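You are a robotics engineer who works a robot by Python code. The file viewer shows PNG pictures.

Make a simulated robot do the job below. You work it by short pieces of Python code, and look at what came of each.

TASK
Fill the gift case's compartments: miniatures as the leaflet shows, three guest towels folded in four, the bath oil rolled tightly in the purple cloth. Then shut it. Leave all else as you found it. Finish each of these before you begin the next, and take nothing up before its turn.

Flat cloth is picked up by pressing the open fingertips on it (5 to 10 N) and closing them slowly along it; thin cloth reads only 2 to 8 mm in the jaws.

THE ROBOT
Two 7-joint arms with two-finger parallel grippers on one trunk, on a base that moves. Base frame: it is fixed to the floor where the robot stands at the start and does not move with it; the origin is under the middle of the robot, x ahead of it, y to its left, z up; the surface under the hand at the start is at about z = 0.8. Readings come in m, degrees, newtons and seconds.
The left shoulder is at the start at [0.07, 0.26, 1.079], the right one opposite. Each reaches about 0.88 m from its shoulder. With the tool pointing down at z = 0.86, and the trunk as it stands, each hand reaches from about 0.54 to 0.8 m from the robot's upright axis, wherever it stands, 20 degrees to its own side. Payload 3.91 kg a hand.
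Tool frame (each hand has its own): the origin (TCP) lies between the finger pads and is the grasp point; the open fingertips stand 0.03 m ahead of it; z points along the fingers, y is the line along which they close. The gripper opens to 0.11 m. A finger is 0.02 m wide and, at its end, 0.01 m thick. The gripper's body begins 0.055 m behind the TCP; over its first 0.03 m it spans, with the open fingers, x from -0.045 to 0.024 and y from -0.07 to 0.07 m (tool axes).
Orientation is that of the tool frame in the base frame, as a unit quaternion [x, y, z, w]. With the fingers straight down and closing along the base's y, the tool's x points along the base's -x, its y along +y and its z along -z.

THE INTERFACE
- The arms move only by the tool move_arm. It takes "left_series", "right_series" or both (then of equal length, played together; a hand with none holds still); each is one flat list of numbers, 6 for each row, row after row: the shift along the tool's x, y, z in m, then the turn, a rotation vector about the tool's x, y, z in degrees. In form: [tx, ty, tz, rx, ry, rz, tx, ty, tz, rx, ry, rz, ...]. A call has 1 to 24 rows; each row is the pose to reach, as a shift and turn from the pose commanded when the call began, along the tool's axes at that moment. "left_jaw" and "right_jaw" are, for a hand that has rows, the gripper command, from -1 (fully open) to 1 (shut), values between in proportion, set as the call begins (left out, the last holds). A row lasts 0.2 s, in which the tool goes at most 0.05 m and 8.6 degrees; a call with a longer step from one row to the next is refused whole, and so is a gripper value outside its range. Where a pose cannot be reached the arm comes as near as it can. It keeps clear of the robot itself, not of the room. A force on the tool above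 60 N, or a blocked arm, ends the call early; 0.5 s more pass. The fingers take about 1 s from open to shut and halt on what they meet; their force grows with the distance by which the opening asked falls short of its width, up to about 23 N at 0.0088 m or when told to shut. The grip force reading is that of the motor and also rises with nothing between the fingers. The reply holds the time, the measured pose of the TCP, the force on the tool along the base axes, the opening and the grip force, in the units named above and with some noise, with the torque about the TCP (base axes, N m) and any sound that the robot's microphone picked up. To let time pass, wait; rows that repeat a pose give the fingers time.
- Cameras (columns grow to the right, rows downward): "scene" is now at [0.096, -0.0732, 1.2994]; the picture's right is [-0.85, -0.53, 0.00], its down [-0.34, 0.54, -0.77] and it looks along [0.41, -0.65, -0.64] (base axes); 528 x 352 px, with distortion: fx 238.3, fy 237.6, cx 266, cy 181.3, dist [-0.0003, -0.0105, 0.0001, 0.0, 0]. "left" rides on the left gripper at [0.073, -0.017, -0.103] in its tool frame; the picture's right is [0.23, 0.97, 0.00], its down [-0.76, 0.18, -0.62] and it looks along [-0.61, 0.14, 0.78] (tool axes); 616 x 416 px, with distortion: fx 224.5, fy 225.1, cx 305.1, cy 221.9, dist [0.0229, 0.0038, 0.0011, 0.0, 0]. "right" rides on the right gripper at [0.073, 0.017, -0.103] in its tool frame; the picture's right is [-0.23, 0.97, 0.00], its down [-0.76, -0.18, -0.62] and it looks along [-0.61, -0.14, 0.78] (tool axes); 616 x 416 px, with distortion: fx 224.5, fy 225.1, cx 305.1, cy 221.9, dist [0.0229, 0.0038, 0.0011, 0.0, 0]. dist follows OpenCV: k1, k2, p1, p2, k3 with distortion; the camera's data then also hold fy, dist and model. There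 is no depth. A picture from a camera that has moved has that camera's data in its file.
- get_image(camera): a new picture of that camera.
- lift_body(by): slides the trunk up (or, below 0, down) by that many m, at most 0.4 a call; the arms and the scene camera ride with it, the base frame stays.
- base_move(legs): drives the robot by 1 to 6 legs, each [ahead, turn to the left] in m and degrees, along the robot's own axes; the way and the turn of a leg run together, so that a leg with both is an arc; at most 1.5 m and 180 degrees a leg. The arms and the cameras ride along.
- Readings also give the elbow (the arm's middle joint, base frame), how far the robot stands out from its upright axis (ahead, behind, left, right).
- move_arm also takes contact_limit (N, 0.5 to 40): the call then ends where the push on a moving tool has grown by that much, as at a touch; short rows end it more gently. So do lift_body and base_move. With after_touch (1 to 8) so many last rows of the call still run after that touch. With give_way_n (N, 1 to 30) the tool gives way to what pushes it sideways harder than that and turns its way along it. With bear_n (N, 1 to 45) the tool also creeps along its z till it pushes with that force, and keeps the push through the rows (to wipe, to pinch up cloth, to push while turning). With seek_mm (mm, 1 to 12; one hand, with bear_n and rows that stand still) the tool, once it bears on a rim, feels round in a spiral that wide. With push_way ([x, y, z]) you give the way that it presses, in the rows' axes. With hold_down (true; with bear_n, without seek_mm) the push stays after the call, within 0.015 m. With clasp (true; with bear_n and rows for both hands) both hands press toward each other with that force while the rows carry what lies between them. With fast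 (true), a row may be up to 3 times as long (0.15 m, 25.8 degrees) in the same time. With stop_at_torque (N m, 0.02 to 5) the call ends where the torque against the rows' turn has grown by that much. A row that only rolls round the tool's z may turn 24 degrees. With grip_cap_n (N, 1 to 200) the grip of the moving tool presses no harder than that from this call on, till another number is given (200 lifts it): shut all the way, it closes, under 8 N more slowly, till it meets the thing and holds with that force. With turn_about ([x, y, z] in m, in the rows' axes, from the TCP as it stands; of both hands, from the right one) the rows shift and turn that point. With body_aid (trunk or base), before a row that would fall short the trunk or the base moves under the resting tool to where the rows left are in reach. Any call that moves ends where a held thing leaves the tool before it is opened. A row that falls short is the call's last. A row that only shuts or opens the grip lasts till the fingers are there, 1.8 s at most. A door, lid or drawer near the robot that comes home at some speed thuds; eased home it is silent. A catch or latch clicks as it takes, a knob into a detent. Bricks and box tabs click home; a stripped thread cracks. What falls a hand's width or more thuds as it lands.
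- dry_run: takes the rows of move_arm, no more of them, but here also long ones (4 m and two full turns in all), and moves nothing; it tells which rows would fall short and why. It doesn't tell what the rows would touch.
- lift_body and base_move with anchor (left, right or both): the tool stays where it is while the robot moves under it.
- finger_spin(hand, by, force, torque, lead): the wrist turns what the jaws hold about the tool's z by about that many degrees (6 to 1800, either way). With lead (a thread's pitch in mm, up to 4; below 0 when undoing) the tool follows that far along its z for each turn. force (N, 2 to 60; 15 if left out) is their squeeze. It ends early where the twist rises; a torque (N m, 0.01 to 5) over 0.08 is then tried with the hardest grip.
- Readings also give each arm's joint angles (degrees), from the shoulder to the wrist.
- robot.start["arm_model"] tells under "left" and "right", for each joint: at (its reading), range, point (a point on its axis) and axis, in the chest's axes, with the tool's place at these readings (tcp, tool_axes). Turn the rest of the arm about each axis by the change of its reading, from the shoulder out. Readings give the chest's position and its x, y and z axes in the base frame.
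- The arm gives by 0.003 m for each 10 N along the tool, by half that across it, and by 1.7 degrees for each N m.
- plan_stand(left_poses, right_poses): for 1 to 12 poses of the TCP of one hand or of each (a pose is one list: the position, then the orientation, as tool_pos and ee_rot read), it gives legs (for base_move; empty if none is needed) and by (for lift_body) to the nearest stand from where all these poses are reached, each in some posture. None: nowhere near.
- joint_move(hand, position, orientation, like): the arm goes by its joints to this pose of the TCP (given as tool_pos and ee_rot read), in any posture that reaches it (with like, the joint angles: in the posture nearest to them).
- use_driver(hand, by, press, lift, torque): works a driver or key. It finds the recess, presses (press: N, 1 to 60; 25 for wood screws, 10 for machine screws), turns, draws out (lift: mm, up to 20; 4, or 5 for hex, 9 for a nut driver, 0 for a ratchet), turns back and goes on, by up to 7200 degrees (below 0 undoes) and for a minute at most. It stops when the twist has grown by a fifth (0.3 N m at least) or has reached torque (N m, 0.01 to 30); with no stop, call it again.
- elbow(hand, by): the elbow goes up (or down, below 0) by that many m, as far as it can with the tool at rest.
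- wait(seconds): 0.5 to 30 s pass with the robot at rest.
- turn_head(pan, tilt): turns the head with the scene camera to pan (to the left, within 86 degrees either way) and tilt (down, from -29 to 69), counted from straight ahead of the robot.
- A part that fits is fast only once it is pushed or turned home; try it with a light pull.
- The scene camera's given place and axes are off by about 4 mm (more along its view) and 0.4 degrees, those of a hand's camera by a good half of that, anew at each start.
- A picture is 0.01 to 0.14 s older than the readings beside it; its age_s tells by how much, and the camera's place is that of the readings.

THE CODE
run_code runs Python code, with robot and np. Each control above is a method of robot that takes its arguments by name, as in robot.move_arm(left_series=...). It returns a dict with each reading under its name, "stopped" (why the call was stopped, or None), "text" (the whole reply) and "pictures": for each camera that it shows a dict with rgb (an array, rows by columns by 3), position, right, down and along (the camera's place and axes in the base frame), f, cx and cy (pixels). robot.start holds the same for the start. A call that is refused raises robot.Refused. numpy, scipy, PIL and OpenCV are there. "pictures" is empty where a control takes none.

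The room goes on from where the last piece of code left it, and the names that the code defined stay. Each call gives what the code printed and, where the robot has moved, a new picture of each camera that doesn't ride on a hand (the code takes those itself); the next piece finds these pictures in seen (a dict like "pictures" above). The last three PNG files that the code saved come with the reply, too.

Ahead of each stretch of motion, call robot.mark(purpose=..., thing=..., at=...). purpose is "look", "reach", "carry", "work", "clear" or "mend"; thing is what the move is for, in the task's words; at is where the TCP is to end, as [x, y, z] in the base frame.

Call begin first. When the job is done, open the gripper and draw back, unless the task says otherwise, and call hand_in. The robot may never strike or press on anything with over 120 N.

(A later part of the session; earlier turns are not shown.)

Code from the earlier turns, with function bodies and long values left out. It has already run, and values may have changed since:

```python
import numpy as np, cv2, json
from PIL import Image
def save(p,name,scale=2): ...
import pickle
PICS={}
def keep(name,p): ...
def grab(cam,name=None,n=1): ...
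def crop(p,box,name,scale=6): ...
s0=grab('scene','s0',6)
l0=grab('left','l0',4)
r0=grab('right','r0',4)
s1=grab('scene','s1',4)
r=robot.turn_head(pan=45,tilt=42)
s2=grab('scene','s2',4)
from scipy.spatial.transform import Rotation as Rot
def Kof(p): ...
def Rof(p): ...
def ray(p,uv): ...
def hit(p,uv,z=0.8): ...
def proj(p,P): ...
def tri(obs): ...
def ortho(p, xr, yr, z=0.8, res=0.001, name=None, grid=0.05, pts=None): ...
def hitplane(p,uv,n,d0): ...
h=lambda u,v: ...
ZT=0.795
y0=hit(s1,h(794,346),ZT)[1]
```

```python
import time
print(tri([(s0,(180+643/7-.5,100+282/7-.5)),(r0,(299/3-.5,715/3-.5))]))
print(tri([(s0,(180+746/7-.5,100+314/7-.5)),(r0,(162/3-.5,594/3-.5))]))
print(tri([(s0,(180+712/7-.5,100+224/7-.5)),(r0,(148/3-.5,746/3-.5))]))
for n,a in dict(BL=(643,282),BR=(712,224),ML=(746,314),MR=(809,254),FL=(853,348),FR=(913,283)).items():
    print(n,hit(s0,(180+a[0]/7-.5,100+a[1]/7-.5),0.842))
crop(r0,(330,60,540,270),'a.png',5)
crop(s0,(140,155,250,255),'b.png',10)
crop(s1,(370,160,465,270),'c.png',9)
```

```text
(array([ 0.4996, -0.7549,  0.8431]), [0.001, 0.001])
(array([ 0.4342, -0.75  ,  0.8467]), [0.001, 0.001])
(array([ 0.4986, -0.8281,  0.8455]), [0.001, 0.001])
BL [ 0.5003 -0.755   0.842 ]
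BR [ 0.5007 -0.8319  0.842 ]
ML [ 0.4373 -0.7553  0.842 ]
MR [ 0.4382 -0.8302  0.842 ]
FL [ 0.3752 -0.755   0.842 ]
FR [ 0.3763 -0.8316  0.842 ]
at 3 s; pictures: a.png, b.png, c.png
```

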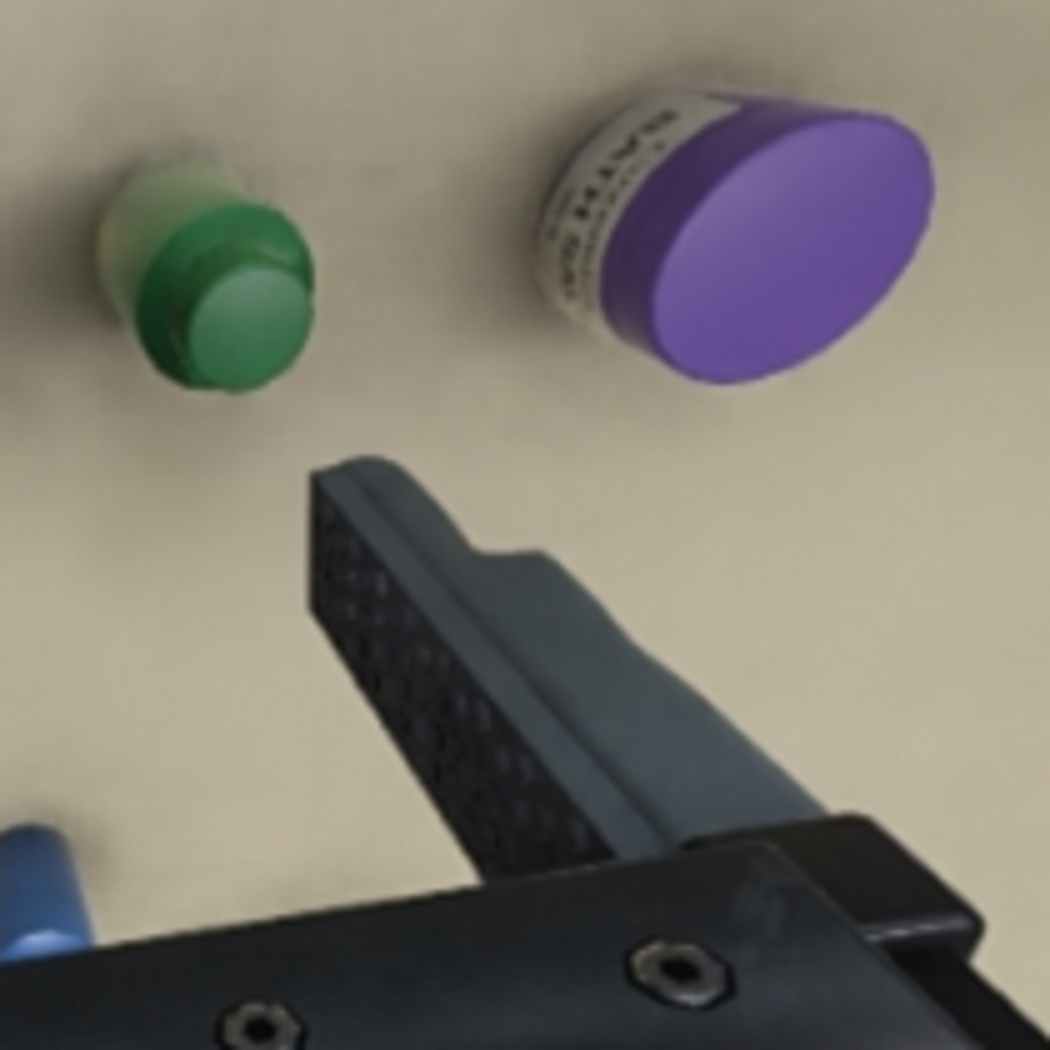

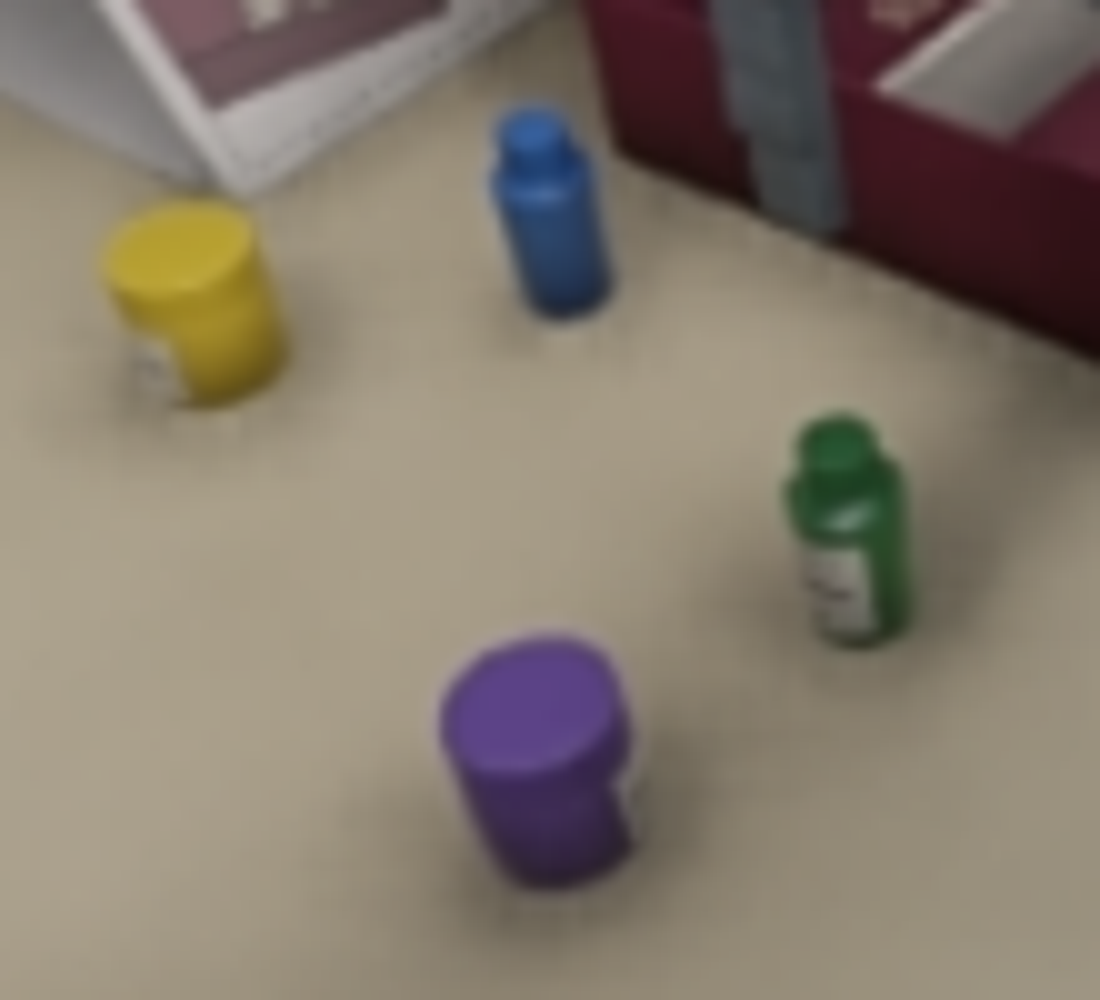

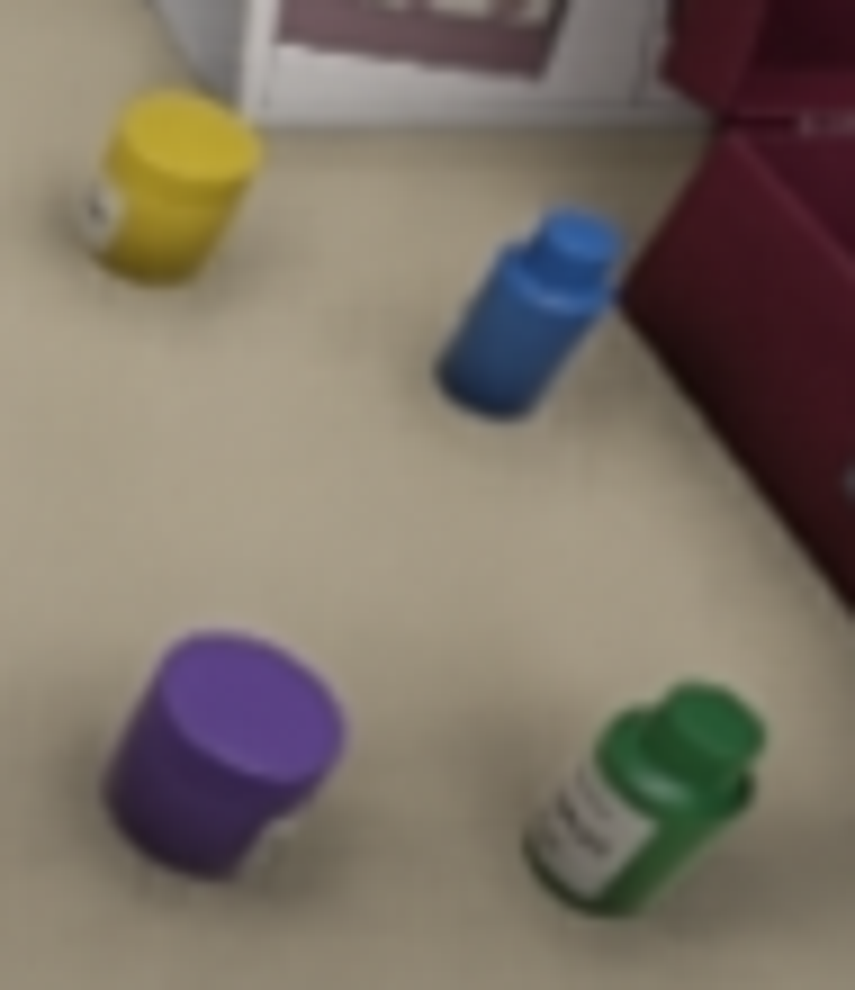

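```python
cr=lambda x0,y0,s,u,v:(x0+u/s-.5,y0+v/s-.5)
print('green top',tri([(r0,cr(330,60,5,250,328)),(s0,cr(140,155,10,836,440)),(s1,cr(370,160,9,712,718))]))
print('purple top',tri([(r0,cr(330,60,5,790,248)),(s0,cr(140,155,10,533,702)),(s1,cr(370,160,9,252,708))]))
print('yellow top',tri([(l0,h(120,448)),(s0,cr(140,155,10,182,247)),(s1,cr(370,160,9,190,137))]))
def circ(c,r,n=48):
    a=np.linspace(0,2*np.pi,n); return np.c_[c[0]+r*np.cos(a),c[1]+r*np.sin(a),np.full(n,c[2])]
def overlay(p,curves,name,box=None,scale=5,pad=25):
    uvs=[proj(p,c) for c in curves]
    if box is None:
        al=np.vstack(uvs); al=al[al[:,0]>-1000]; H,W=p['rgb'].shape[:2]
        box=(int(max(0,al[:,0].min()-pad)),int(max(0,al[:,1].min()-pad)),int(min(W,al[:,0].max()+pad)),int(min(H,al[:,1].max()+pad)))
    im=Image.fromarray(p['rgb']).crop(box); im=np.array(im.resize((im.width*scale,im.height*scale),Image.BICUBIC))
    for uv in uvs:
        q=((uv+.5-np.array(box[:2]))*scale-.5)
        if len(q)==1: cv2.drawMarker(im,tuple(int(v) for v in q[0]),(0,255,255),cv2.MARKER_CROSS,12,1)
        else: cv2.polylines(im,[np.round(q*16).astype(np.int32)],False,(0,255,255),1,cv2.LINE_AA,4)
    if name: Image.fromarray(im).save(name)
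    return im
def hcat(ims,name):
    H=max(i.shape[0] for i in ims)
    Image.fromarray(np.hstack([np.pad(i,((0,H-i.shape[0]),(0,4),(0,0))) for i in ims])).save(name)
# arm model
AM=robot.start['arm_model']
def fk(side,q,chest=np.array([0.0002,-0.0003,1.0793]),yaw=0.,full=False):
    m=AM[side]; R=np.eye(3); t=np.zeros(3); pts=[]; axs=[]
    for i in range(7):
        a=np.array(m['axis'][i]); a=a/np.linalg.norm(a); p0=np.array(m['point'][i])
        pts.append(R@p0+t); axs.append(R@a)
        Ri=Rot.from_rotvec(a*np.radians(q[i]-m['at'][i])).as_matrix()
        t=R@(p0-Ri@p0)+t; R=R@Ri
    Rz=Rot.from_euler('z',yaw,degrees=True).as_matrix()
    P=Rz@(R@np.array(m['tcp'])+t)+chest; Ro=Rz@R@np.array(m['tool_axes']).T
    if full: return P,Ro,np.array(pts)@Rz.T+chest,np.array(axs)@Rz.T
    return P,Ro
def ik(side,P,R,q0,chest=np.array([0.0002,-0.0003,1.0793]),yaw=0.,it=60,margin=3):
    rg=np.array(AM[side]['range']); q=np.array(q0,float); mid=rg.mean(1); hw=(rg[:,1]-rg[:,0])/2
    for k in range(it):
        p,Ro,pts,axs=fk(side,q,chest,yaw,True)
        e=np.r_[P-p,0.2*Rot.from_matrix(R@Ro.T).as_rotvec()]
        J=np.vstack([np.cross(axs,p-pts).T,0.2*axs.T])
        u=(q-mid)/hw
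        w=1/(1+20*np.abs(u)**12)
        Jw=J*w; Ji=(w[:,None]*J.T)@np.linalg.inv(Jw@J.T+1e-4*np.eye(6))
        dq=Ji@e+(np.eye(7)-Ji@J)@(-0.15*u**5*(1 if k<it-10 else 0))
        dq*=min(1,0.3/(np.abs(dq).max()+1e-9))
        q=np.clip(q+np.degrees(dq),rg[:,0]+margin,rg[:,1]-margin)
    p,Ro=fk(side,q,chest,yaw)
    return q,np.linalg.norm(P-p),np.degrees(Rot.from_matrix(R@Ro.T).magnitude())
R0=np.diag([-1.,1,-1])
def ori(yaw=0,tilt=0,roll=0):
    # yaw about world z; tilt>0: fingers swing toward the yaw heading; roll>0: fingers swing to the heading's left
    return Rot.from_euler('z',yaw,degrees=True).as_matrix()@Rot.from_euler('y',-tilt,degrees=True).as_matrix()@Rot.from_euler('x',roll,degrees=True).as_matrix()@R0
print(ori(0,30)[:,2],ori(0,0,30)[:,2])
qR=robot.start['right_joint angles']; qL=robot.start['left_joint angles']
for yaw,tilt in [(0,0),(-45,20),(-45,30),(-50,25)]:
    for P in [(0.5,-0.83,0.875),(0.5,-0.83,0.94),(0.375,-0.755,0.875)]:
        print(yaw,tilt,P,ik('right',np.array(P),ori(yaw,tilt),qR))
```

```text
green top (array([ 0.4307, -0.3938,  0.8632]), [0.0003, 0.0011, 0.001])
purple top (array([ 0.4462, -0.2962,  0.8457]), [0.0003, 0.0016, 0.0014])
yellow top (array([ 0.6843, -0.3781,  0.8296]), [0.0004, 0.0006, 0.0002])
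[ 0.5    0.    -0.866] [ 0.     0.5   -0.866]
0 0 (0.5, -0.83, 0.875) (array([-63.    , 127.7324,  -9.5762,  21.4417,  -7.7598,  75.3362, 119.7208]), np.float64(0.09981864378853067), np.float64(13.7539552422104))
0 0 (0.5, -0.83, 0.94) (array([-63.    , 126.7147, -15.4312,  12.4876,  12.4091,  84.5799, 137.6482]), np.float64(0.0779676450734721), np.float64(11.588182926156275))
0 0 (0.375, -0.755, 0.875) (array([-32.2779, 120.2387, -12.2883,  70.1227, -50.6608,  39.118 ,  90.3921]), np.float64(2.2887833992611187e-16), np.float64(8.405150652165405e-15))
-45 20 (0.5, -0.83, 0.875) (array([-58.2248, 123.906 ,   1.7017,  45.7334, -30.5343,  37.6226, 144.6375]), np.float64(2.2137073170714662e-13), np.float64(5.886986585012548e-11))
-45 20 (0.5, -0.83, 0.94) (array([-52.1608, 126.361 ,   0.4053,  42.2201, -38.8698,  42.8396, 138.4957]), np.float64(1.4138680410974074e-14), np.float64(4.48368493169171e-12))
-45 20 (0.375, -0.755, 0.875) (array([  6.4426, 105.3575, -21.2896,  88.1323, -61.0216,   2.1437, 133.6949]), np.float64(2.5438405243138006e-16), np.float64(3.5616402849153855e-14))
-45 30 (0.5, -0.83, 0.875) (array([-49.3414, 115.5732,  11.9293,  57.8075, -37.9152,  14.7629, 136.072 ]), np.float64(2.0014830212433605e-16), np.float64(1.827311089438705e-14))
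-45 30 (0.5, -0.83, 0.94) (array([-42.5153, 116.7467,  15.5576,  54.6488, -48.9612,  16.3051, 129.0167]), np.float64(2.482534153247273e-16), np.float64(3.395529216860705e-14))
-45 30 (0.375, -0.755, 0.875) (array([ 35.0689, 102.9406, -44.4289,  96.4265, -58.6683, -11.4401, 133.5494]), np.float64(2.5438405243138006e-16), np.float64(2.819234706066689e-14))
-50 25 (0.5, -0.83, 0.875) (array([-54.7346, 120.356 ,   9.896 ,  51.3758, -38.7497,  24.0191, 142.8905]), np.float64(1.6504651808933464e-15), np.float64(4.47840282860357e-13))
-50 25 (0.5, -0.83, 0.94) (array([-48.5495, 122.2942,  11.424 ,  47.4934, -48.6463,  27.1022, 135.7496]), np.float64(2.220446049250313e-16), np.float64(5.99348972349756e-14))
-50 25 (0.375, -0.755, 0.875) (array([ 17.9111, 102.7733, -28.0981,  92.3512, -63.3296,  -7.1605, 139.0455]), np.float64(2.0014830212433605e-16), np.float64(2.997358226288954e-14))
at 3 s; pictures: none, as the robot has not moved
```

```python
ZT=0.797
def bottle(x,y,z0=None,r=0.014,H=0.066,hb=0.05,rc=0.0092):
    z0=ZT if z0 is None else z0
    return [circ((x,y,z0),r),circ((x,y,z0+hb),r),circ((x,y,z0+H),rc)]
def jar(x,y,z0=None,r=0.02,H=0.048,rc=0.021):
    z0=ZT if z0 is None else z0
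    return [circ((x,y,z0),r),circ((x,y,z0+H),rc),circ((x,y,z0+H-0.014),rc)]
print(hit(s0,cr(140,155,10,182,247),0.845),hit(s1,cr(370,160,9,190,137),0.845),hit(l0,h(112,448),0.845))
print(hit(s0,cr(140,155,10,533,130),0.863),hit(s1,cr(370,160,9,580,236),0.863))
hcat([overlay(r0,bottle(0.4307,-0.3938),None,scale=6),overlay(r0,jar(0.4462,-0.2962),None,scale=6)],'a.png')
HX=[0.500,0.4372,0.375]; HY=[-0.755,-0.831]
holes=[circ((x,y,0.842),0.0225 if i==1 else 0.0165) for i,x in enumerate(HX) for y in HY]
hcat([overlay(r0,holes,None,scale=5,pad=10),overlay(s0,holes,None,scale=12,pad=10)],'b.png')
hcat([overlay(s0,bottle(0.4307,-0.3938)+jar(0.4462,-0.2962),None,scale=10,pad=10),overlay(l0,jar(0.4462,-0.2962),None,scale=5,pad=10)],'c.png')
```

```text
[ 0.6659 -0.3685  0.845 ] [ 0.6659 -0.3653  0.845 ] [ 0.6679 -0.3652  0.845 ]
[ 0.5989 -0.4517  0.863 ] [ 0.5991 -0.4495  0.863 ]
at 3 s; pictures: a.png, b.png, c.png
```

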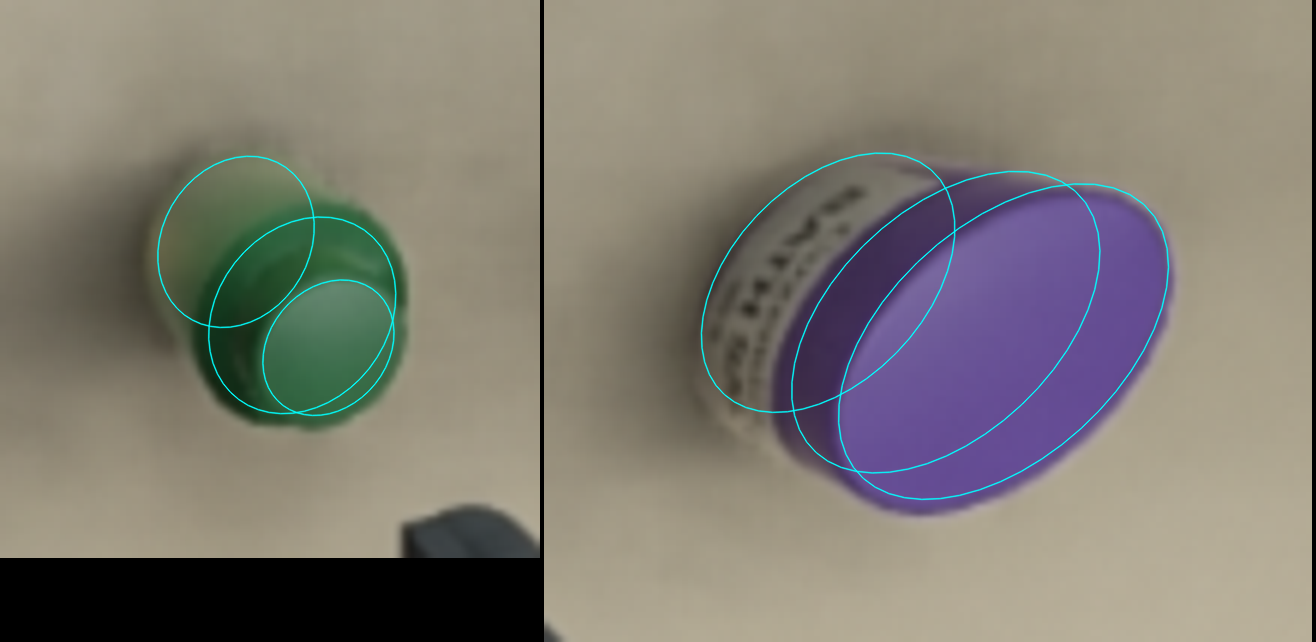

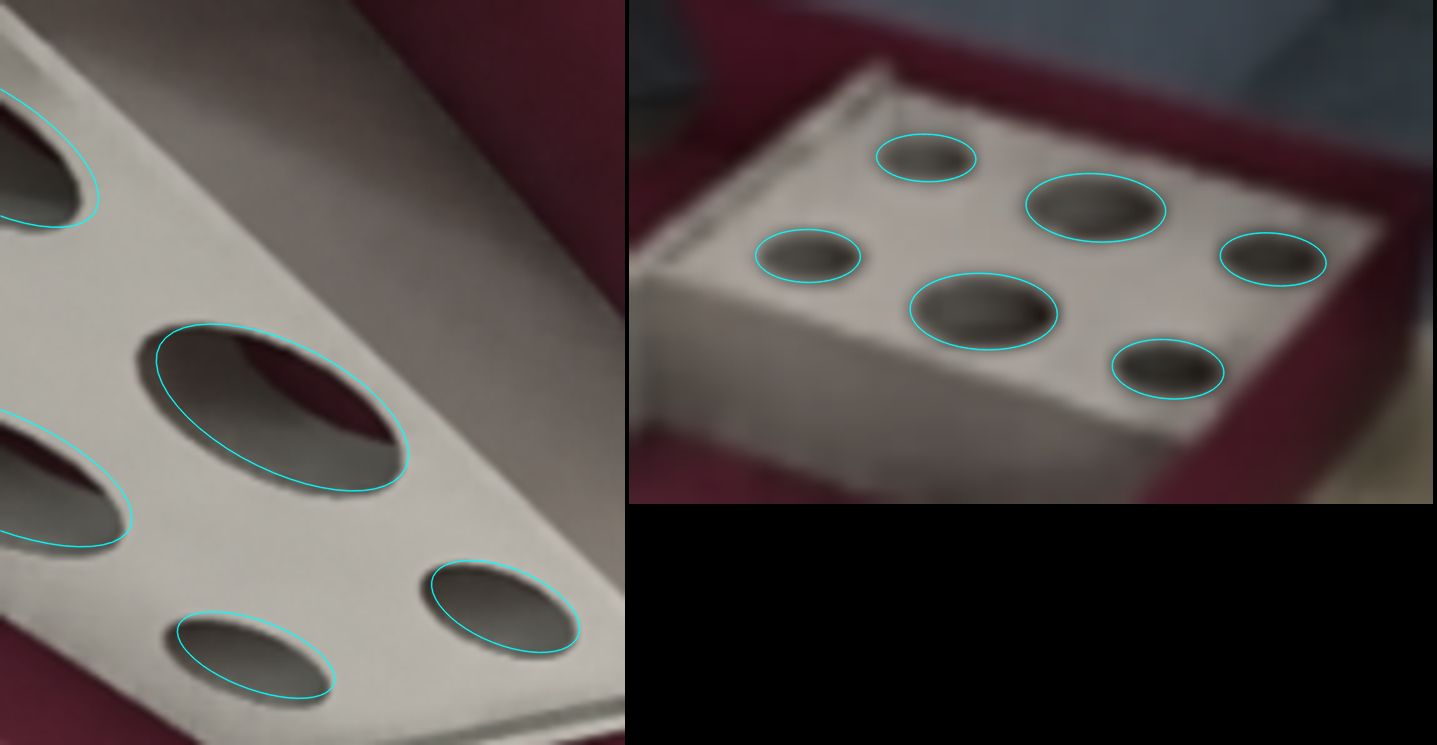

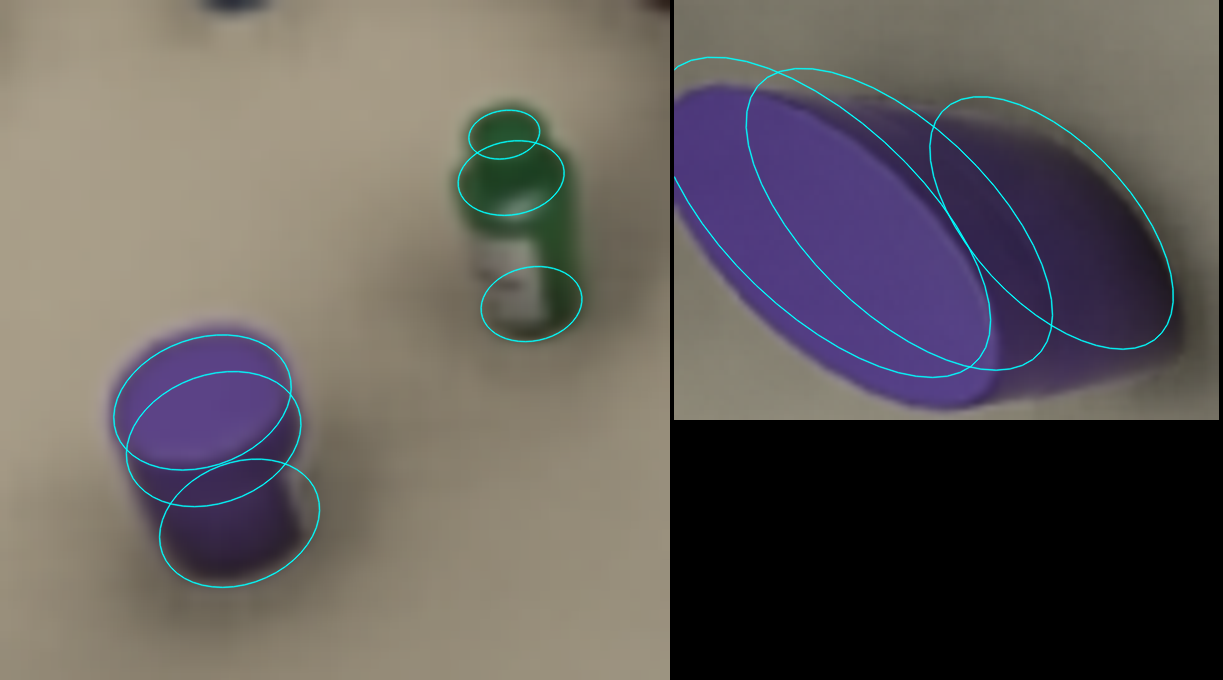

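```python
from scipy.spatial.transform import Slerp
LAST=r
CMD={}
def meas(side,r=None):
    r=r or LAST
    return np.array(r[side+'_tool_pos'],float),Rot.from_quat(r[side+'_ee_rot']).as_matrix()
for s in('left','right'): CMD[s]=meas(s)
def dense(start,wps,blend=0.04):
    pts=[start]+[(np.array(p,float),R) for p,R in wps]
    segs=[]
    for (p0,Ra),(p1,Rb) in zip(pts[:-1],pts[1:]):
        segs.append((p0,Ra,p1,Rb))
    def at(i,t):
        p0,Ra,p1,Rb=segs[i]
        return p0+(p1-p0)*t, Ra@Rot.from_rotvec(t*Rot.from_matrix(Ra.T@Rb).as_rotvec()).as_matrix()
    def mix(a,b,t): return a[0]+(b[0]-a[0])*t, a[1]@Rot.from_rotvec(t*Rot.from_matrix(a[1].T@b[1]).as_rotvec()).as_matrix()
    L=[max(np.linalg.norm(s[2]-s[0]),1e-6) for s in segs]
    bl=list(blend) if hasattr(blend,'__len__') else [blend]*(len(segs)-1)
    out=[]
    for i in range(len(segs)):
        t0=0 if i==0 else min(0.5,bl[i-1]/L[i]); t1=1 if i==len(segs)-1 else 1-min(0.5,bl[i]/L[i])
        out+= [at(i,t) for t in np.linspace(t0,t1,25)]
        if i<len(segs)-1:
            a=at(i,t1); b=at(i,1); c=at(i+1,min(0.5,bl[i]/L[i+1]))
            out+=[mix(mix(a,b,t),mix(b,c,t),t) for t in np.linspace(0,1,15)[1:-1]]
    return out
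def cost(D,step,ang):
    return np.r_[0,np.cumsum([max(np.linalg.norm(b[0]-a[0])/step,np.degrees(Rot.from_matrix(a[1].T@b[1]).magnitude())/ang)+1e-9 for a,b in zip(D[:-1],D[1:])])]
def profile(n,ease=(1,1)):
    w=np.ones(n)
    if n>=3:
        if ease[0]: w[0]=0.5
        if ease[1]: w[-1]=0.4; w[-2]=0.75
    return np.cumsum(w)/w.sum(),w.sum()
def nrows(c,ease=(1,1)):
    n=1
    while profile(n,ease)[1]<c: n+=1
    return n
def sample(D,c,n,ease=(1,1)):
    s=profile(n,ease)[0]*c[-1]
    P=np.array([d[0] for d in D]); sl=Slerp(c,Rot.from_matrix([d[1] for d in D]))
    s=np.clip(s,0,c[-1])
    return [(np.array([np.interp(x,c,P[:,k]) for k in range(3)]),sl(x).as_matrix()) for x in s]
def plan(left=None,right=None,step=0.045,ang=7.8,blend=0.04,n=None,ease=(1,1),start=None):
    Ds={}
    for s,w in(('left',left),('right',right)):
        if w is not None:
            D=dense((start or CMD)[s],w,blend); Ds[s]=(D,cost(D,step,ang))
    n=max([n or 1]+[nrows(c[-1],ease) for D,c in Ds.values()])
    return {s:sample(D,c,n,ease) for s,(D,c) in Ds.items()}
def rows(side,poses,start=None):
    P0,Ra=start or CMD[side]; o=[]
    for P,R in poses: o+=list(Ra.T@(P-P0))+list(np.degrees(Rot.from_matrix(Ra.T@R).as_rotvec()))
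    return [round(float(v),5) for v in o]
def jaw(w): return float(np.clip(1-2*w/0.11,-1,1))
def show(r,sides=('left','right')):
    print('t=%.1f stopped=%s'%(r['time'],r['stopped']))
    for s in sides:
        P,R=meas(s,r)
        print(' ',s,P,'err',np.round((P-CMD[s][0])*1000,1),'%.1fdeg'%np.degrees(Rot.from_matrix(R.T@CMD[s][1]).magnitude()),'F',r[s+'_contact_force'],'w',r[s+'_gripper_width'],'g',r[s+'_grasp_force'],'q',r[s+'_joint angles'])
    known=('time','left_','right_','trunk travel','robot x','stands out','chest','head pan')
    for l in r['text'].split('\n'):
        if l.strip() and not l.startswith(known): print('  >',l)
def run(pl,lw=None,rw=None,quiet=False,**kw):
    global LAST
    n=len(next(iter(pl.values()))); k=int(np.ceil(n/24)); cuts=np.linspace(0,n,k+1).round().astype(int)
    for a,b in zip(cuts[:-1],cuts[1:]):
        args=dict(kw)
        for s in pl: args[s+'_series']=rows(s,pl[s][a:b])
        if a==0:
            if lw is not None: args['left_jaw']=jaw(lw)
            if rw is not None: args['right_jaw']=jaw(rw)
        r=robot.move_arm(**args); LAST=r
        special=any(x in kw for x in('bear_n','give_way_n'))
        for s in pl:
            CMD[s]=pl[s][b-1]
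            if r['stopped'] or special: CMD[s]=meas(s,r)
        if r['stopped']: break
    if not quiet: show(r,tuple(pl))
    return r
def go(left=None,right=None,lw=None,rw=None,step=0.045,ang=7.8,blend=0.04,n=None,ease=(1,1),**kw):
    return run(plan(left,right,step,ang,blend,n,ease),lw,rw,**kw)
def grip(lw=None,rw=None,n=1,**kw):
    pl={s:[CMD[s]]*n for s,w in(('left',lw),('right',rw)) if w is not None}
    return run(pl,lw,rw,**kw)
def dry(left=None,right=None,nmax=24,blend=0.04):
    pl=plan(left,right,blend=blend); n=len(next(iter(pl.values())))
    idx=np.unique(np.linspace(0,n-1,min(n,nmax)).round().astype(int))
    r=robot.dry_run(**{s+'_series':rows(s,[pl[s][i] for i in idx]) for s in pl})
    print('rows',n,'|',r['text']); return r
def tcp_for(point,R,ahead): return np.array(point,float)-ahead*R[:,2]
def fingers(side,r=None,w=None):
    r=r or LAST; P,R=meas(side,r); w=r[side+'_gripper_width'] if w is None else w; out=[]
    for sg in(1,-1):
        q=np.array([[-.01,sg*w/2,-.03],[-.01,sg*w/2,.03],[.01,sg*w/2,.03],[.01,sg*w/2,-.03]])
        out.append(q@R.T+P)
    return out
hcat([overlay(r0,fingers('right'),None,scale=5,pad=15)],'a.png')
hcat([overlay(l0,fingers('left'),None,scale=5,pad=15)],'b.png')
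print('pink',hit(s1,h(383,268),0.863),hit(s2,h(767,285),0.863),hit(s1,h(390,298),ZT),hit(s2,h(755,314),ZT))
print('orange',hit(s0,h(159,372),0.863),hit(s0,h(181,401),ZT))
RL=ori(0,45); RR=ori(-20,20)
dry(left=[(tcp_for((0.80,0.265,0.87),RL,0.018),RL),(tcp_for((0.872,0.265,0.82),RL,0.018),RL)])
dry(right=[(tcp_for((0.4307,-0.3938,0.851),RR,0.03),RR),(tcp_for((0.44,-0.45,0.96),RR,0.03),RR),(tcp_for((0.5,-0.755,0.93),ori(-45,20),0.03),ori(-45,20)),(tcp_for((0.5,-0.755,0.855),ori(-45,20),0.03),ori(-45,20))])
```

```text
pink [0.8675 0.2611 0.863 ] [0.8661 0.2613 0.863 ] [0.8717 0.263  0.797 ] [0.8748 0.265  0.797 ]
orange [ 0.8066 -0.2201  0.863 ] [ 0.816  -0.2251  0.797 ]
rows 14 | left hand would fall short: row 6, 7, 8, 9, 10, 11, 12, 13, 14 (row 6: joint 3, 7 at its end (1 is at the shoulder); short by 0.03 m and 3.0 degrees; another posture of the arm reaches the last pose; with body_aid the robot looks for a place from which the rows are in reach)
rows 16 | right hand would fall short: row 4, 5 (row 4: joint 2, 7 at its end (1 is at the shoulder); short by 0.01 m and 4.0 degrees; another posture of the arm reaches the last pose; with body_aid the robot looks for a place from which the rows are in reach)
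at 3 s; pictures: scene, a.png, b.png
```

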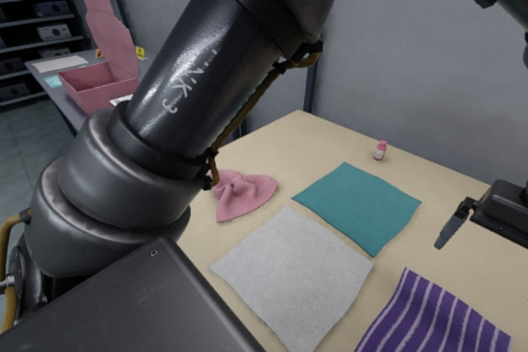

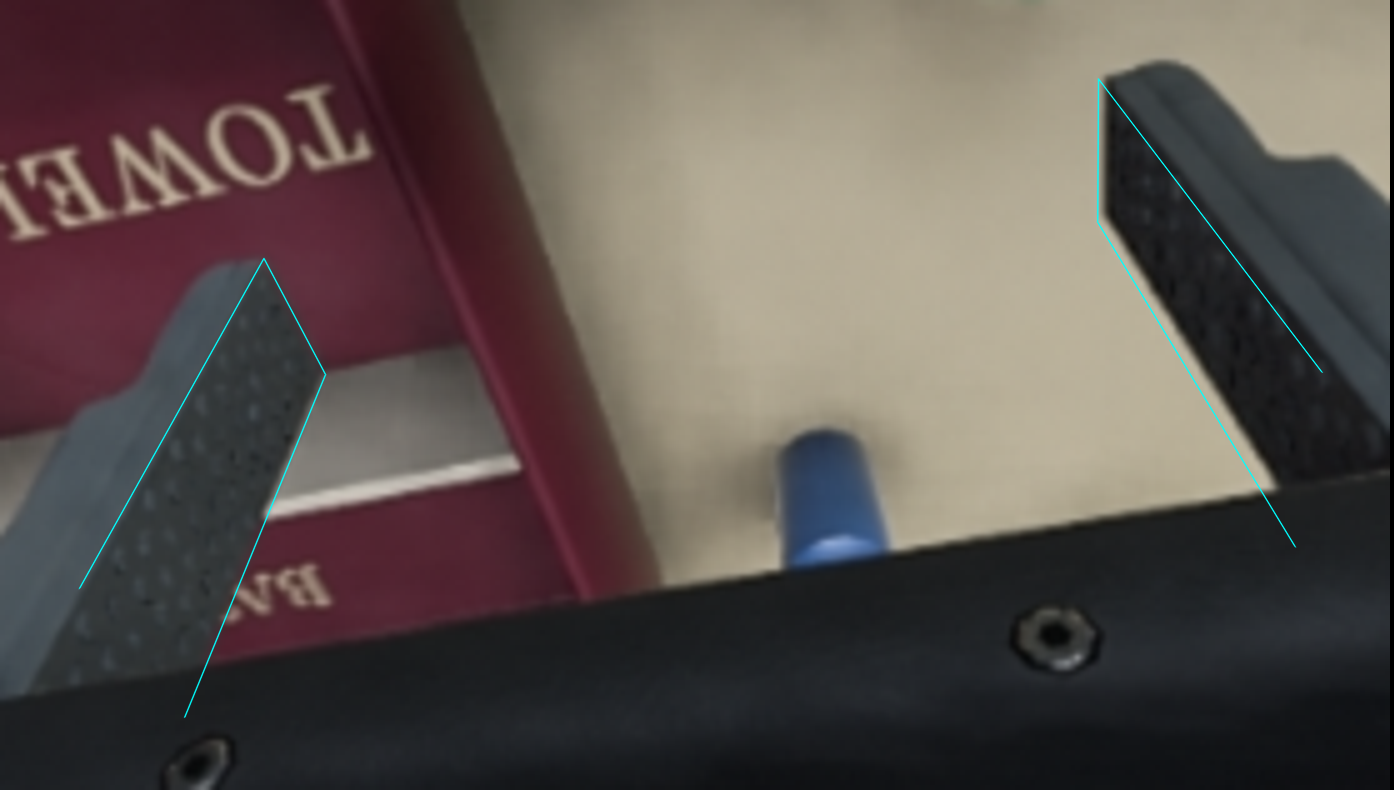

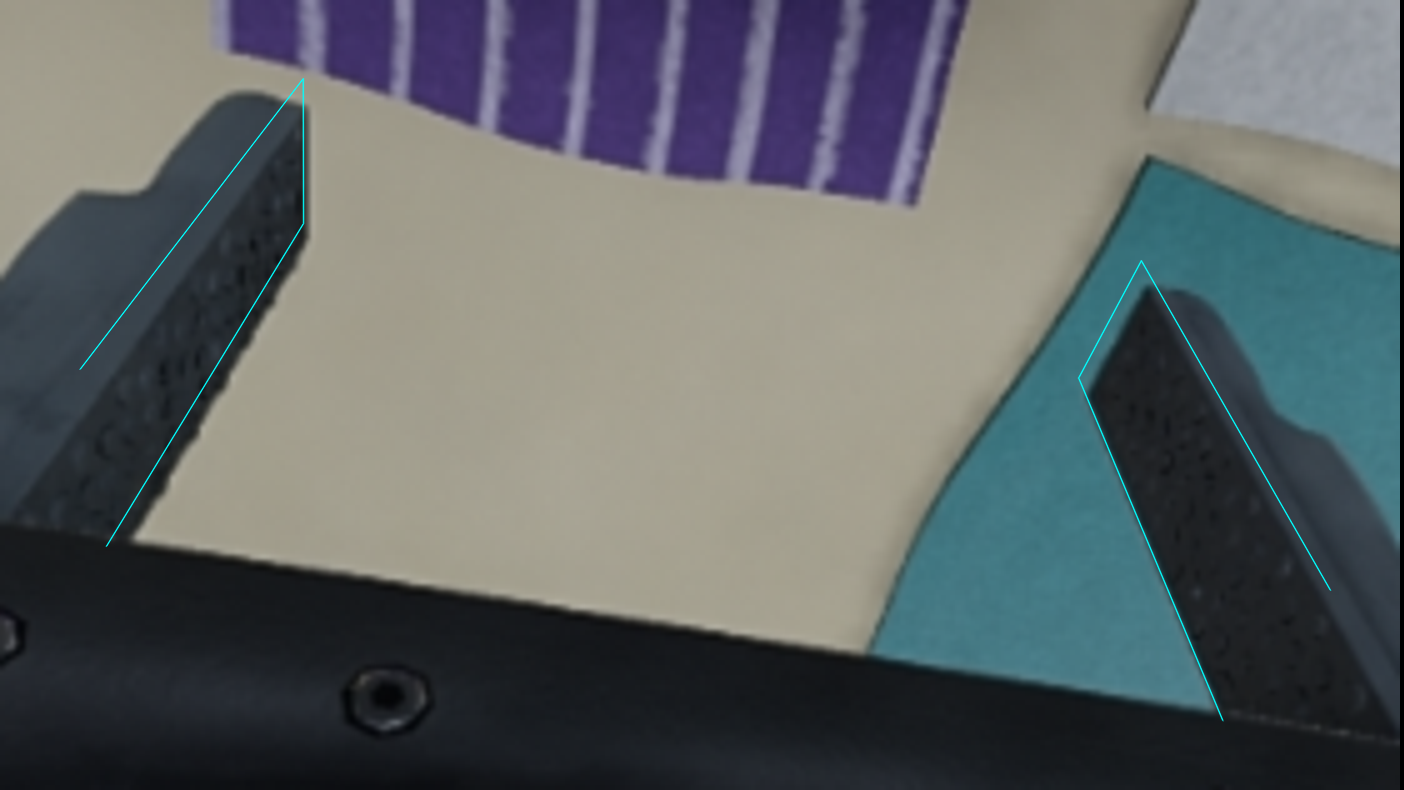

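```python
def rodr(a,th):
    K=np.array([[0,-a[2],a[1]],[a[2],0,-a[0]],[-a[1],a[0],0]]); return np.eye(3)+np.sin(th)*K+(1-np.cos(th))*K@K
_M={s:dict(ax=[np.array(a)/np.linalg.norm(a) for a in AM[s]['axis']],pt=[np.array(p) for p in AM[s]['point']],at=np.array(AM[s]['at']),tcp=np.array(AM[s]['tcp']),T=np.array(AM[s]['tool_axes']).T,rg=np.array(AM[s]['range'])) for s in AM}
def fk(side,q,chest=np.array([0.0002,-0.0003,1.0793]),yaw=0.,full=False):
    m=_M[side]; R=rodr(np.array([0,0,1.]),np.radians(yaw)); t=np.array(chest,float); pts=np.zeros((7,3)); axs=np.zeros((7,3))
    d=np.radians(np.array(q)-m['at'])
    for i in range(7):
        a=m['ax'][i]; p0=m['pt'][i]
        pts[i]=R@p0+t; axs[i]=R@a
        Ri=rodr(a,d[i]); t=R@(p0-Ri@p0)+t; R=R@Ri
    P=R@m['tcp']+t; Ro=R@m['T']
    return (P,Ro,pts,axs) if full else (P,Ro)
def ikplain(side,P,R,q0,chest,yaw=0.,it=40):
    rg=_M[side]['rg']; q=np.array(q0,float)
    for k in range(it):
        p,Ro,pts,axs=fk(side,q,chest,yaw,True)
        e=np.r_[P-p,0.2*cv2.Rodrigues(R@Ro.T)[0].ravel()]
        if np.linalg.norm(e)<2e-4: return q,pts[3]
        J=np.vstack([np.cross(axs,p-pts).T,0.2*axs.T])
        dq=J.T@np.linalg.solve(J@J.T+1e-4*np.eye(6),e)
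        dq*=min(1,0.5/(np.abs(dq).max()+1e-9))
        q=np.clip(q+np.degrees(dq),rg[:,0]+1,rg[:,1]-1)
    return None
def sols(side,P,R,dz=0.,n=60,yaw=0.,xy=(0,0),verbose=True):
    rg=_M[side]['rg']; rng=np.random.default_rng(0); out=[]
    for i in range(n):
        s=ikplain(side,np.array(P,float),R,rng.uniform(rg[:,0],rg[:,1]),np.array([xy[0],xy[1],1.0793+dz]),yaw)
        if s is not None:
            if all(np.abs(s[0]-o[0]).max()>18 for o in out): out.append(s)
    out.sort(key=lambda s:s[1][2])
    if verbose:
        for q,e in out: print('   q',np.round(q).astype(int),'elbow',np.round(e,2),'margin',int(np.min(np.minimum(q-rg[:,0],rg[:,1]-q))))
    return out
t0=time.time()
for nm,side,P,R,dz in [('green 0,0','right',(0.43,-0.394,0.88),ori(0,0),0),('green 0,20','right',(0.42,-0.394,0.88),ori(0,20),0),('green 0,20 +.2','right',(0.42,-0.394,0.88),ori(0,20),0.2),('BR','right',(0.49,-0.82,0.88),ori(-45,30),0),('pink','left',(0.86,0.265,0.833),ori(0,45),0),('towel','left',(0.45,0.3,0.83),ori(0,0),0),('towel+.25','left',(0.45,0.3,0.83),ori(0,0),0.25)]:
    print(nm); sols(side,P,R,dz)
print(time.time()-t0)
```

```text
green 0,0
   q [104 -20  95 121  83  11 169] elbow [ 0.42 -0.16  1.17] margin 1
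   q [-63 121  67 121 -83  12 151] elbow [ 0.27 -0.57  1.17] margin 1
   q [ 117   59 -113  121  -83   11  151] elbow [ 0.27 -0.57  1.17] margin 1
   q [ 136   50 -146  123  -60   14  152] elbow [ 0.27 -0.54  1.25] margin 1
   q [-41 134  27 123 -55  15 153] elbow [ 0.27 -0.52  1.27] margin 13
   q [131  -8 136 123  38  16 164] elbow [ 0.37 -0.23  1.31] margin 7
   q [-35 146   9 123 -34  17 155] elbow [ 0.28 -0.47  1.32] margin 1
green 0,20
   q [ 115   69 -108  138  -80   -9  159] elbow [ 0.22 -0.6   1.14] margin 4
   q [-65 111  72 138 -80  -9 159] elbow [ 0.22 -0.6   1.14] margin 1
   q [111 -15 102 138  82  -8 147] elbow [ 0.42 -0.19  1.21] margin 2
   q [ 141   60 -146  138  -59  -10  157] elbow [ 0.22 -0.58  1.22] margin 1
   q [-29 138   5 137 -31 -12 155] elbow [ 0.23 -0.51  1.31] margin 6
   q [140   5 144 137  29 -12 150] elbow [ 0.33 -0.31  1.35] margin 2
green 0,20 +.2
   q [   5   -3   26  124   12 -109  -37] elbow [ 0.13 -0.25  0.9 ] margin 6
   q [   3   28  -14  122   74 -112  -49] elbow [ 0.12 -0.43  0.94] margin 2
   q [ 25  59 -35 121 -83 -40 130] elbow [ 0.18 -0.58  1.1 ] margin 1
   q [ 48  67 -70 122 -66 -38 132] elbow [ 0.21 -0.6   1.17] margin 18
   q [ 62  68 -90 123 -58 -37 134] elbow [ 0.22 -0.6   1.2 ] margin 21
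   q [  84   65 -119  123  -46  -36  136] elbow [ 0.25 -0.59  1.25] margin 21
   q [ 88  -9 125 122  68 -38 158] elbow [ 0.45 -0.22  1.25] margin 13
   q [ 101   58 -146  123  -32  -34  139] elbow [ 0.29 -0.57  1.29] margin 1
   q [101   4 146 123  43 -35 154] elbow [ 0.44 -0.3   1.32] margin 1
BR
   q [ 44  41  43  67 -10 -95  -3] elbow [ 0.27 -0.52  0.9 ] margin 20
   q [ 44  42  46  65 -31 -94  14] elbow [ 0.27 -0.53  0.91] margin 20
   q [ 46  41  34  65  30 -94 -35] elbow [ 0.29 -0.52  0.91] margin 20
   q [ 59  40  29  52  70 -85 -76] elbow [ 0.32 -0.52  0.96] margin 14
   q [ 49  57  29  47 -77 -75  66] elbow [ 0.23 -0.59  0.97] margin 7
   q [  73   37   48   46   79  -59 -100] elbow [ 0.35 -0.5   1.02] margin 4
   q [ 63  72 -32  48 -76 -34  93] elbow [ 0.2  -0.62  1.04] margin 8
   q [  83   34   66   47   77  -39 -113] elbow [ 0.37 -0.5   1.06] margin 6
   q [100  76 -96  54 -66 -11 109] elbow [ 0.19 -0.62  1.1 ] margin 18
   q [-65 105  59  56 -61  -4 116] elbow [ 0.19 -0.62  1.12] margin 1
   q [ 128   72 -146   59  -53    3  124] elbow [ 0.19 -0.61  1.14] margin 1
   q [-46 111  20  61 -46   8 130] elbow [ 0.2  -0.61  1.16] margin 19
   q [ 122   40  130   65   29   16 -168] elbow [ 0.31 -0.52  1.21] margin 4
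   q [-43 125 -16  67 -17  18 156] elbow [ 0.23 -0.58  1.21] margin 16
   q [-48 132 -31  68   3  20 171] elbow [ 0.27 -0.55  1.22] margin 1
pink
   q [ 62   1  -1  42  -2 -58   2] elbow [0.42 0.27 0.93] margin 23
   q [ 63  -5  11  41  14 -57 -21] elbow [0.42 0.23 0.93] margin 18
   q [ 64   8 -16  39 -22 -54  31] elbow [0.42 0.3  0.94] margin 30
   q [ 72 -12  41  33  36 -41 -60] elbow [0.43 0.2  0.99] margin 10
   q [ 73  13 -45  32 -37 -38  63] elbow [0.43 0.33 0.99] margin 30
   q [ 78 -13  61  30  41 -29 -78] elbow [0.44 0.2  1.02] margin 9
   q [ 86  13 -98  31 -40  -9 107] elbow [0.44 0.32 1.05] margin 28
   q [  86  -12   98   30   40   -9 -108] elbow [0.45 0.21 1.05] margin 10
   q [  90   12 -117   34  -35    0  123] elbow [0.45 0.31 1.07] margin 29
   q [  95    9 -140   38  -24    7  143] elbow [0.45 0.3  1.09] margin 6
   q [  96   -7  146   39   22    8 -149] elbow [0.45 0.23 1.09] margin 1
towel
   q [ 101   46 -103  121  -82    4  164] elbow [0.35 0.51 1.13] margin 1
   q [-55 146  36 122 -49   8 168] elbow [0.35 0.46 1.24] margin 1
   q [ 125   34 -145  122  -48    8  168] elbow [0.35 0.45 1.25] margin 2
towel+.25
   q [   7    4    0  100   12 -107  -12] elbow [0.15 0.28 0.96] margin 7
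   q [  12   15  -22   97   56 -111  -35] elbow [0.17 0.34 0.97] margin 3
   q [ 47  40 -67  92 -83 -32 133] elbow [0.3  0.48 1.13] margin 1
   q [ 62  41 -94  95 -68 -23 140] elbow [0.34 0.49 1.18] margin 15
   q [  74   38 -116   97  -55  -16  146] elbow [0.37 0.47 1.23] margin 25
   q [  87   29 -144   99  -35  -10  156] elbow [0.41 0.43 1.29] margin 2
   q [  88  -16  146   99   34   -9 -169] elbow [0.44 0.17 1.29] margin 1
2.2753453254699707
at 3 s; pictures: none, as the robot has not moved
```

```python
def ori(yaw=0,tilt=0,roll=0,spin=0):
    # yaw: heading; tilt>0: fingers swing toward the heading; roll>0: toward its left; spin: about the fingers, ccw seen from above
    return Rot.from_euler('z',yaw,degrees=True).as_matrix()@Rot.from_euler('y',-tilt,degrees=True).as_matrix()@Rot.from_euler('x',roll,degrees=True).as_matrix()@Rot.from_euler('z',spin,degrees=True).as_matrix()@R0
def tip(p,R,ahead=0.03): return (tcp_for(p,R,ahead),R)
RR=ori(5,20)
G=np.array([0.4312,-0.394])
dry(right=[tip((*G,0.89),RR),tip((*G,0.853),RR),tip((*G,0.95),RR),tip((0.5,-0.755,0.95),ori(-45,20)),tip((0.5,-0.755,0.857),ori(-45,20))])
robot.mark(purpose='reach',thing='green miniature',at=list(tip((*G,0.853),RR)[0]))
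LAST=robot.turn_head(pan=-45,tilt=42)
go(right=[tip((G[0]-0.006,G[1],0.885),RR)],rw=0.05)
r1=grab('right','r1',3)
overlay(r1,bottle(*G,r=0.016,rc=0.0102)+fingers('right'),'a.png',scale=6); save(r1,'b.png')
```

```text
rows 16 | every row is in reach
t=6.4 stopped=None
  right [ 0.415  -0.3941  0.9136] err [0.  0.8 0.4] 0.4deg F [0.1, 0.0, 0.1] w 0.0498 g 0.1 q [-24.8, 125.2, 19.4, 138.2, -49.8, -4.0, 151.6]
  > right joints allow a turn about the tool's z of: [20.0, -320.0]
at 6 s; pictures: scene, a.png, b.png
```

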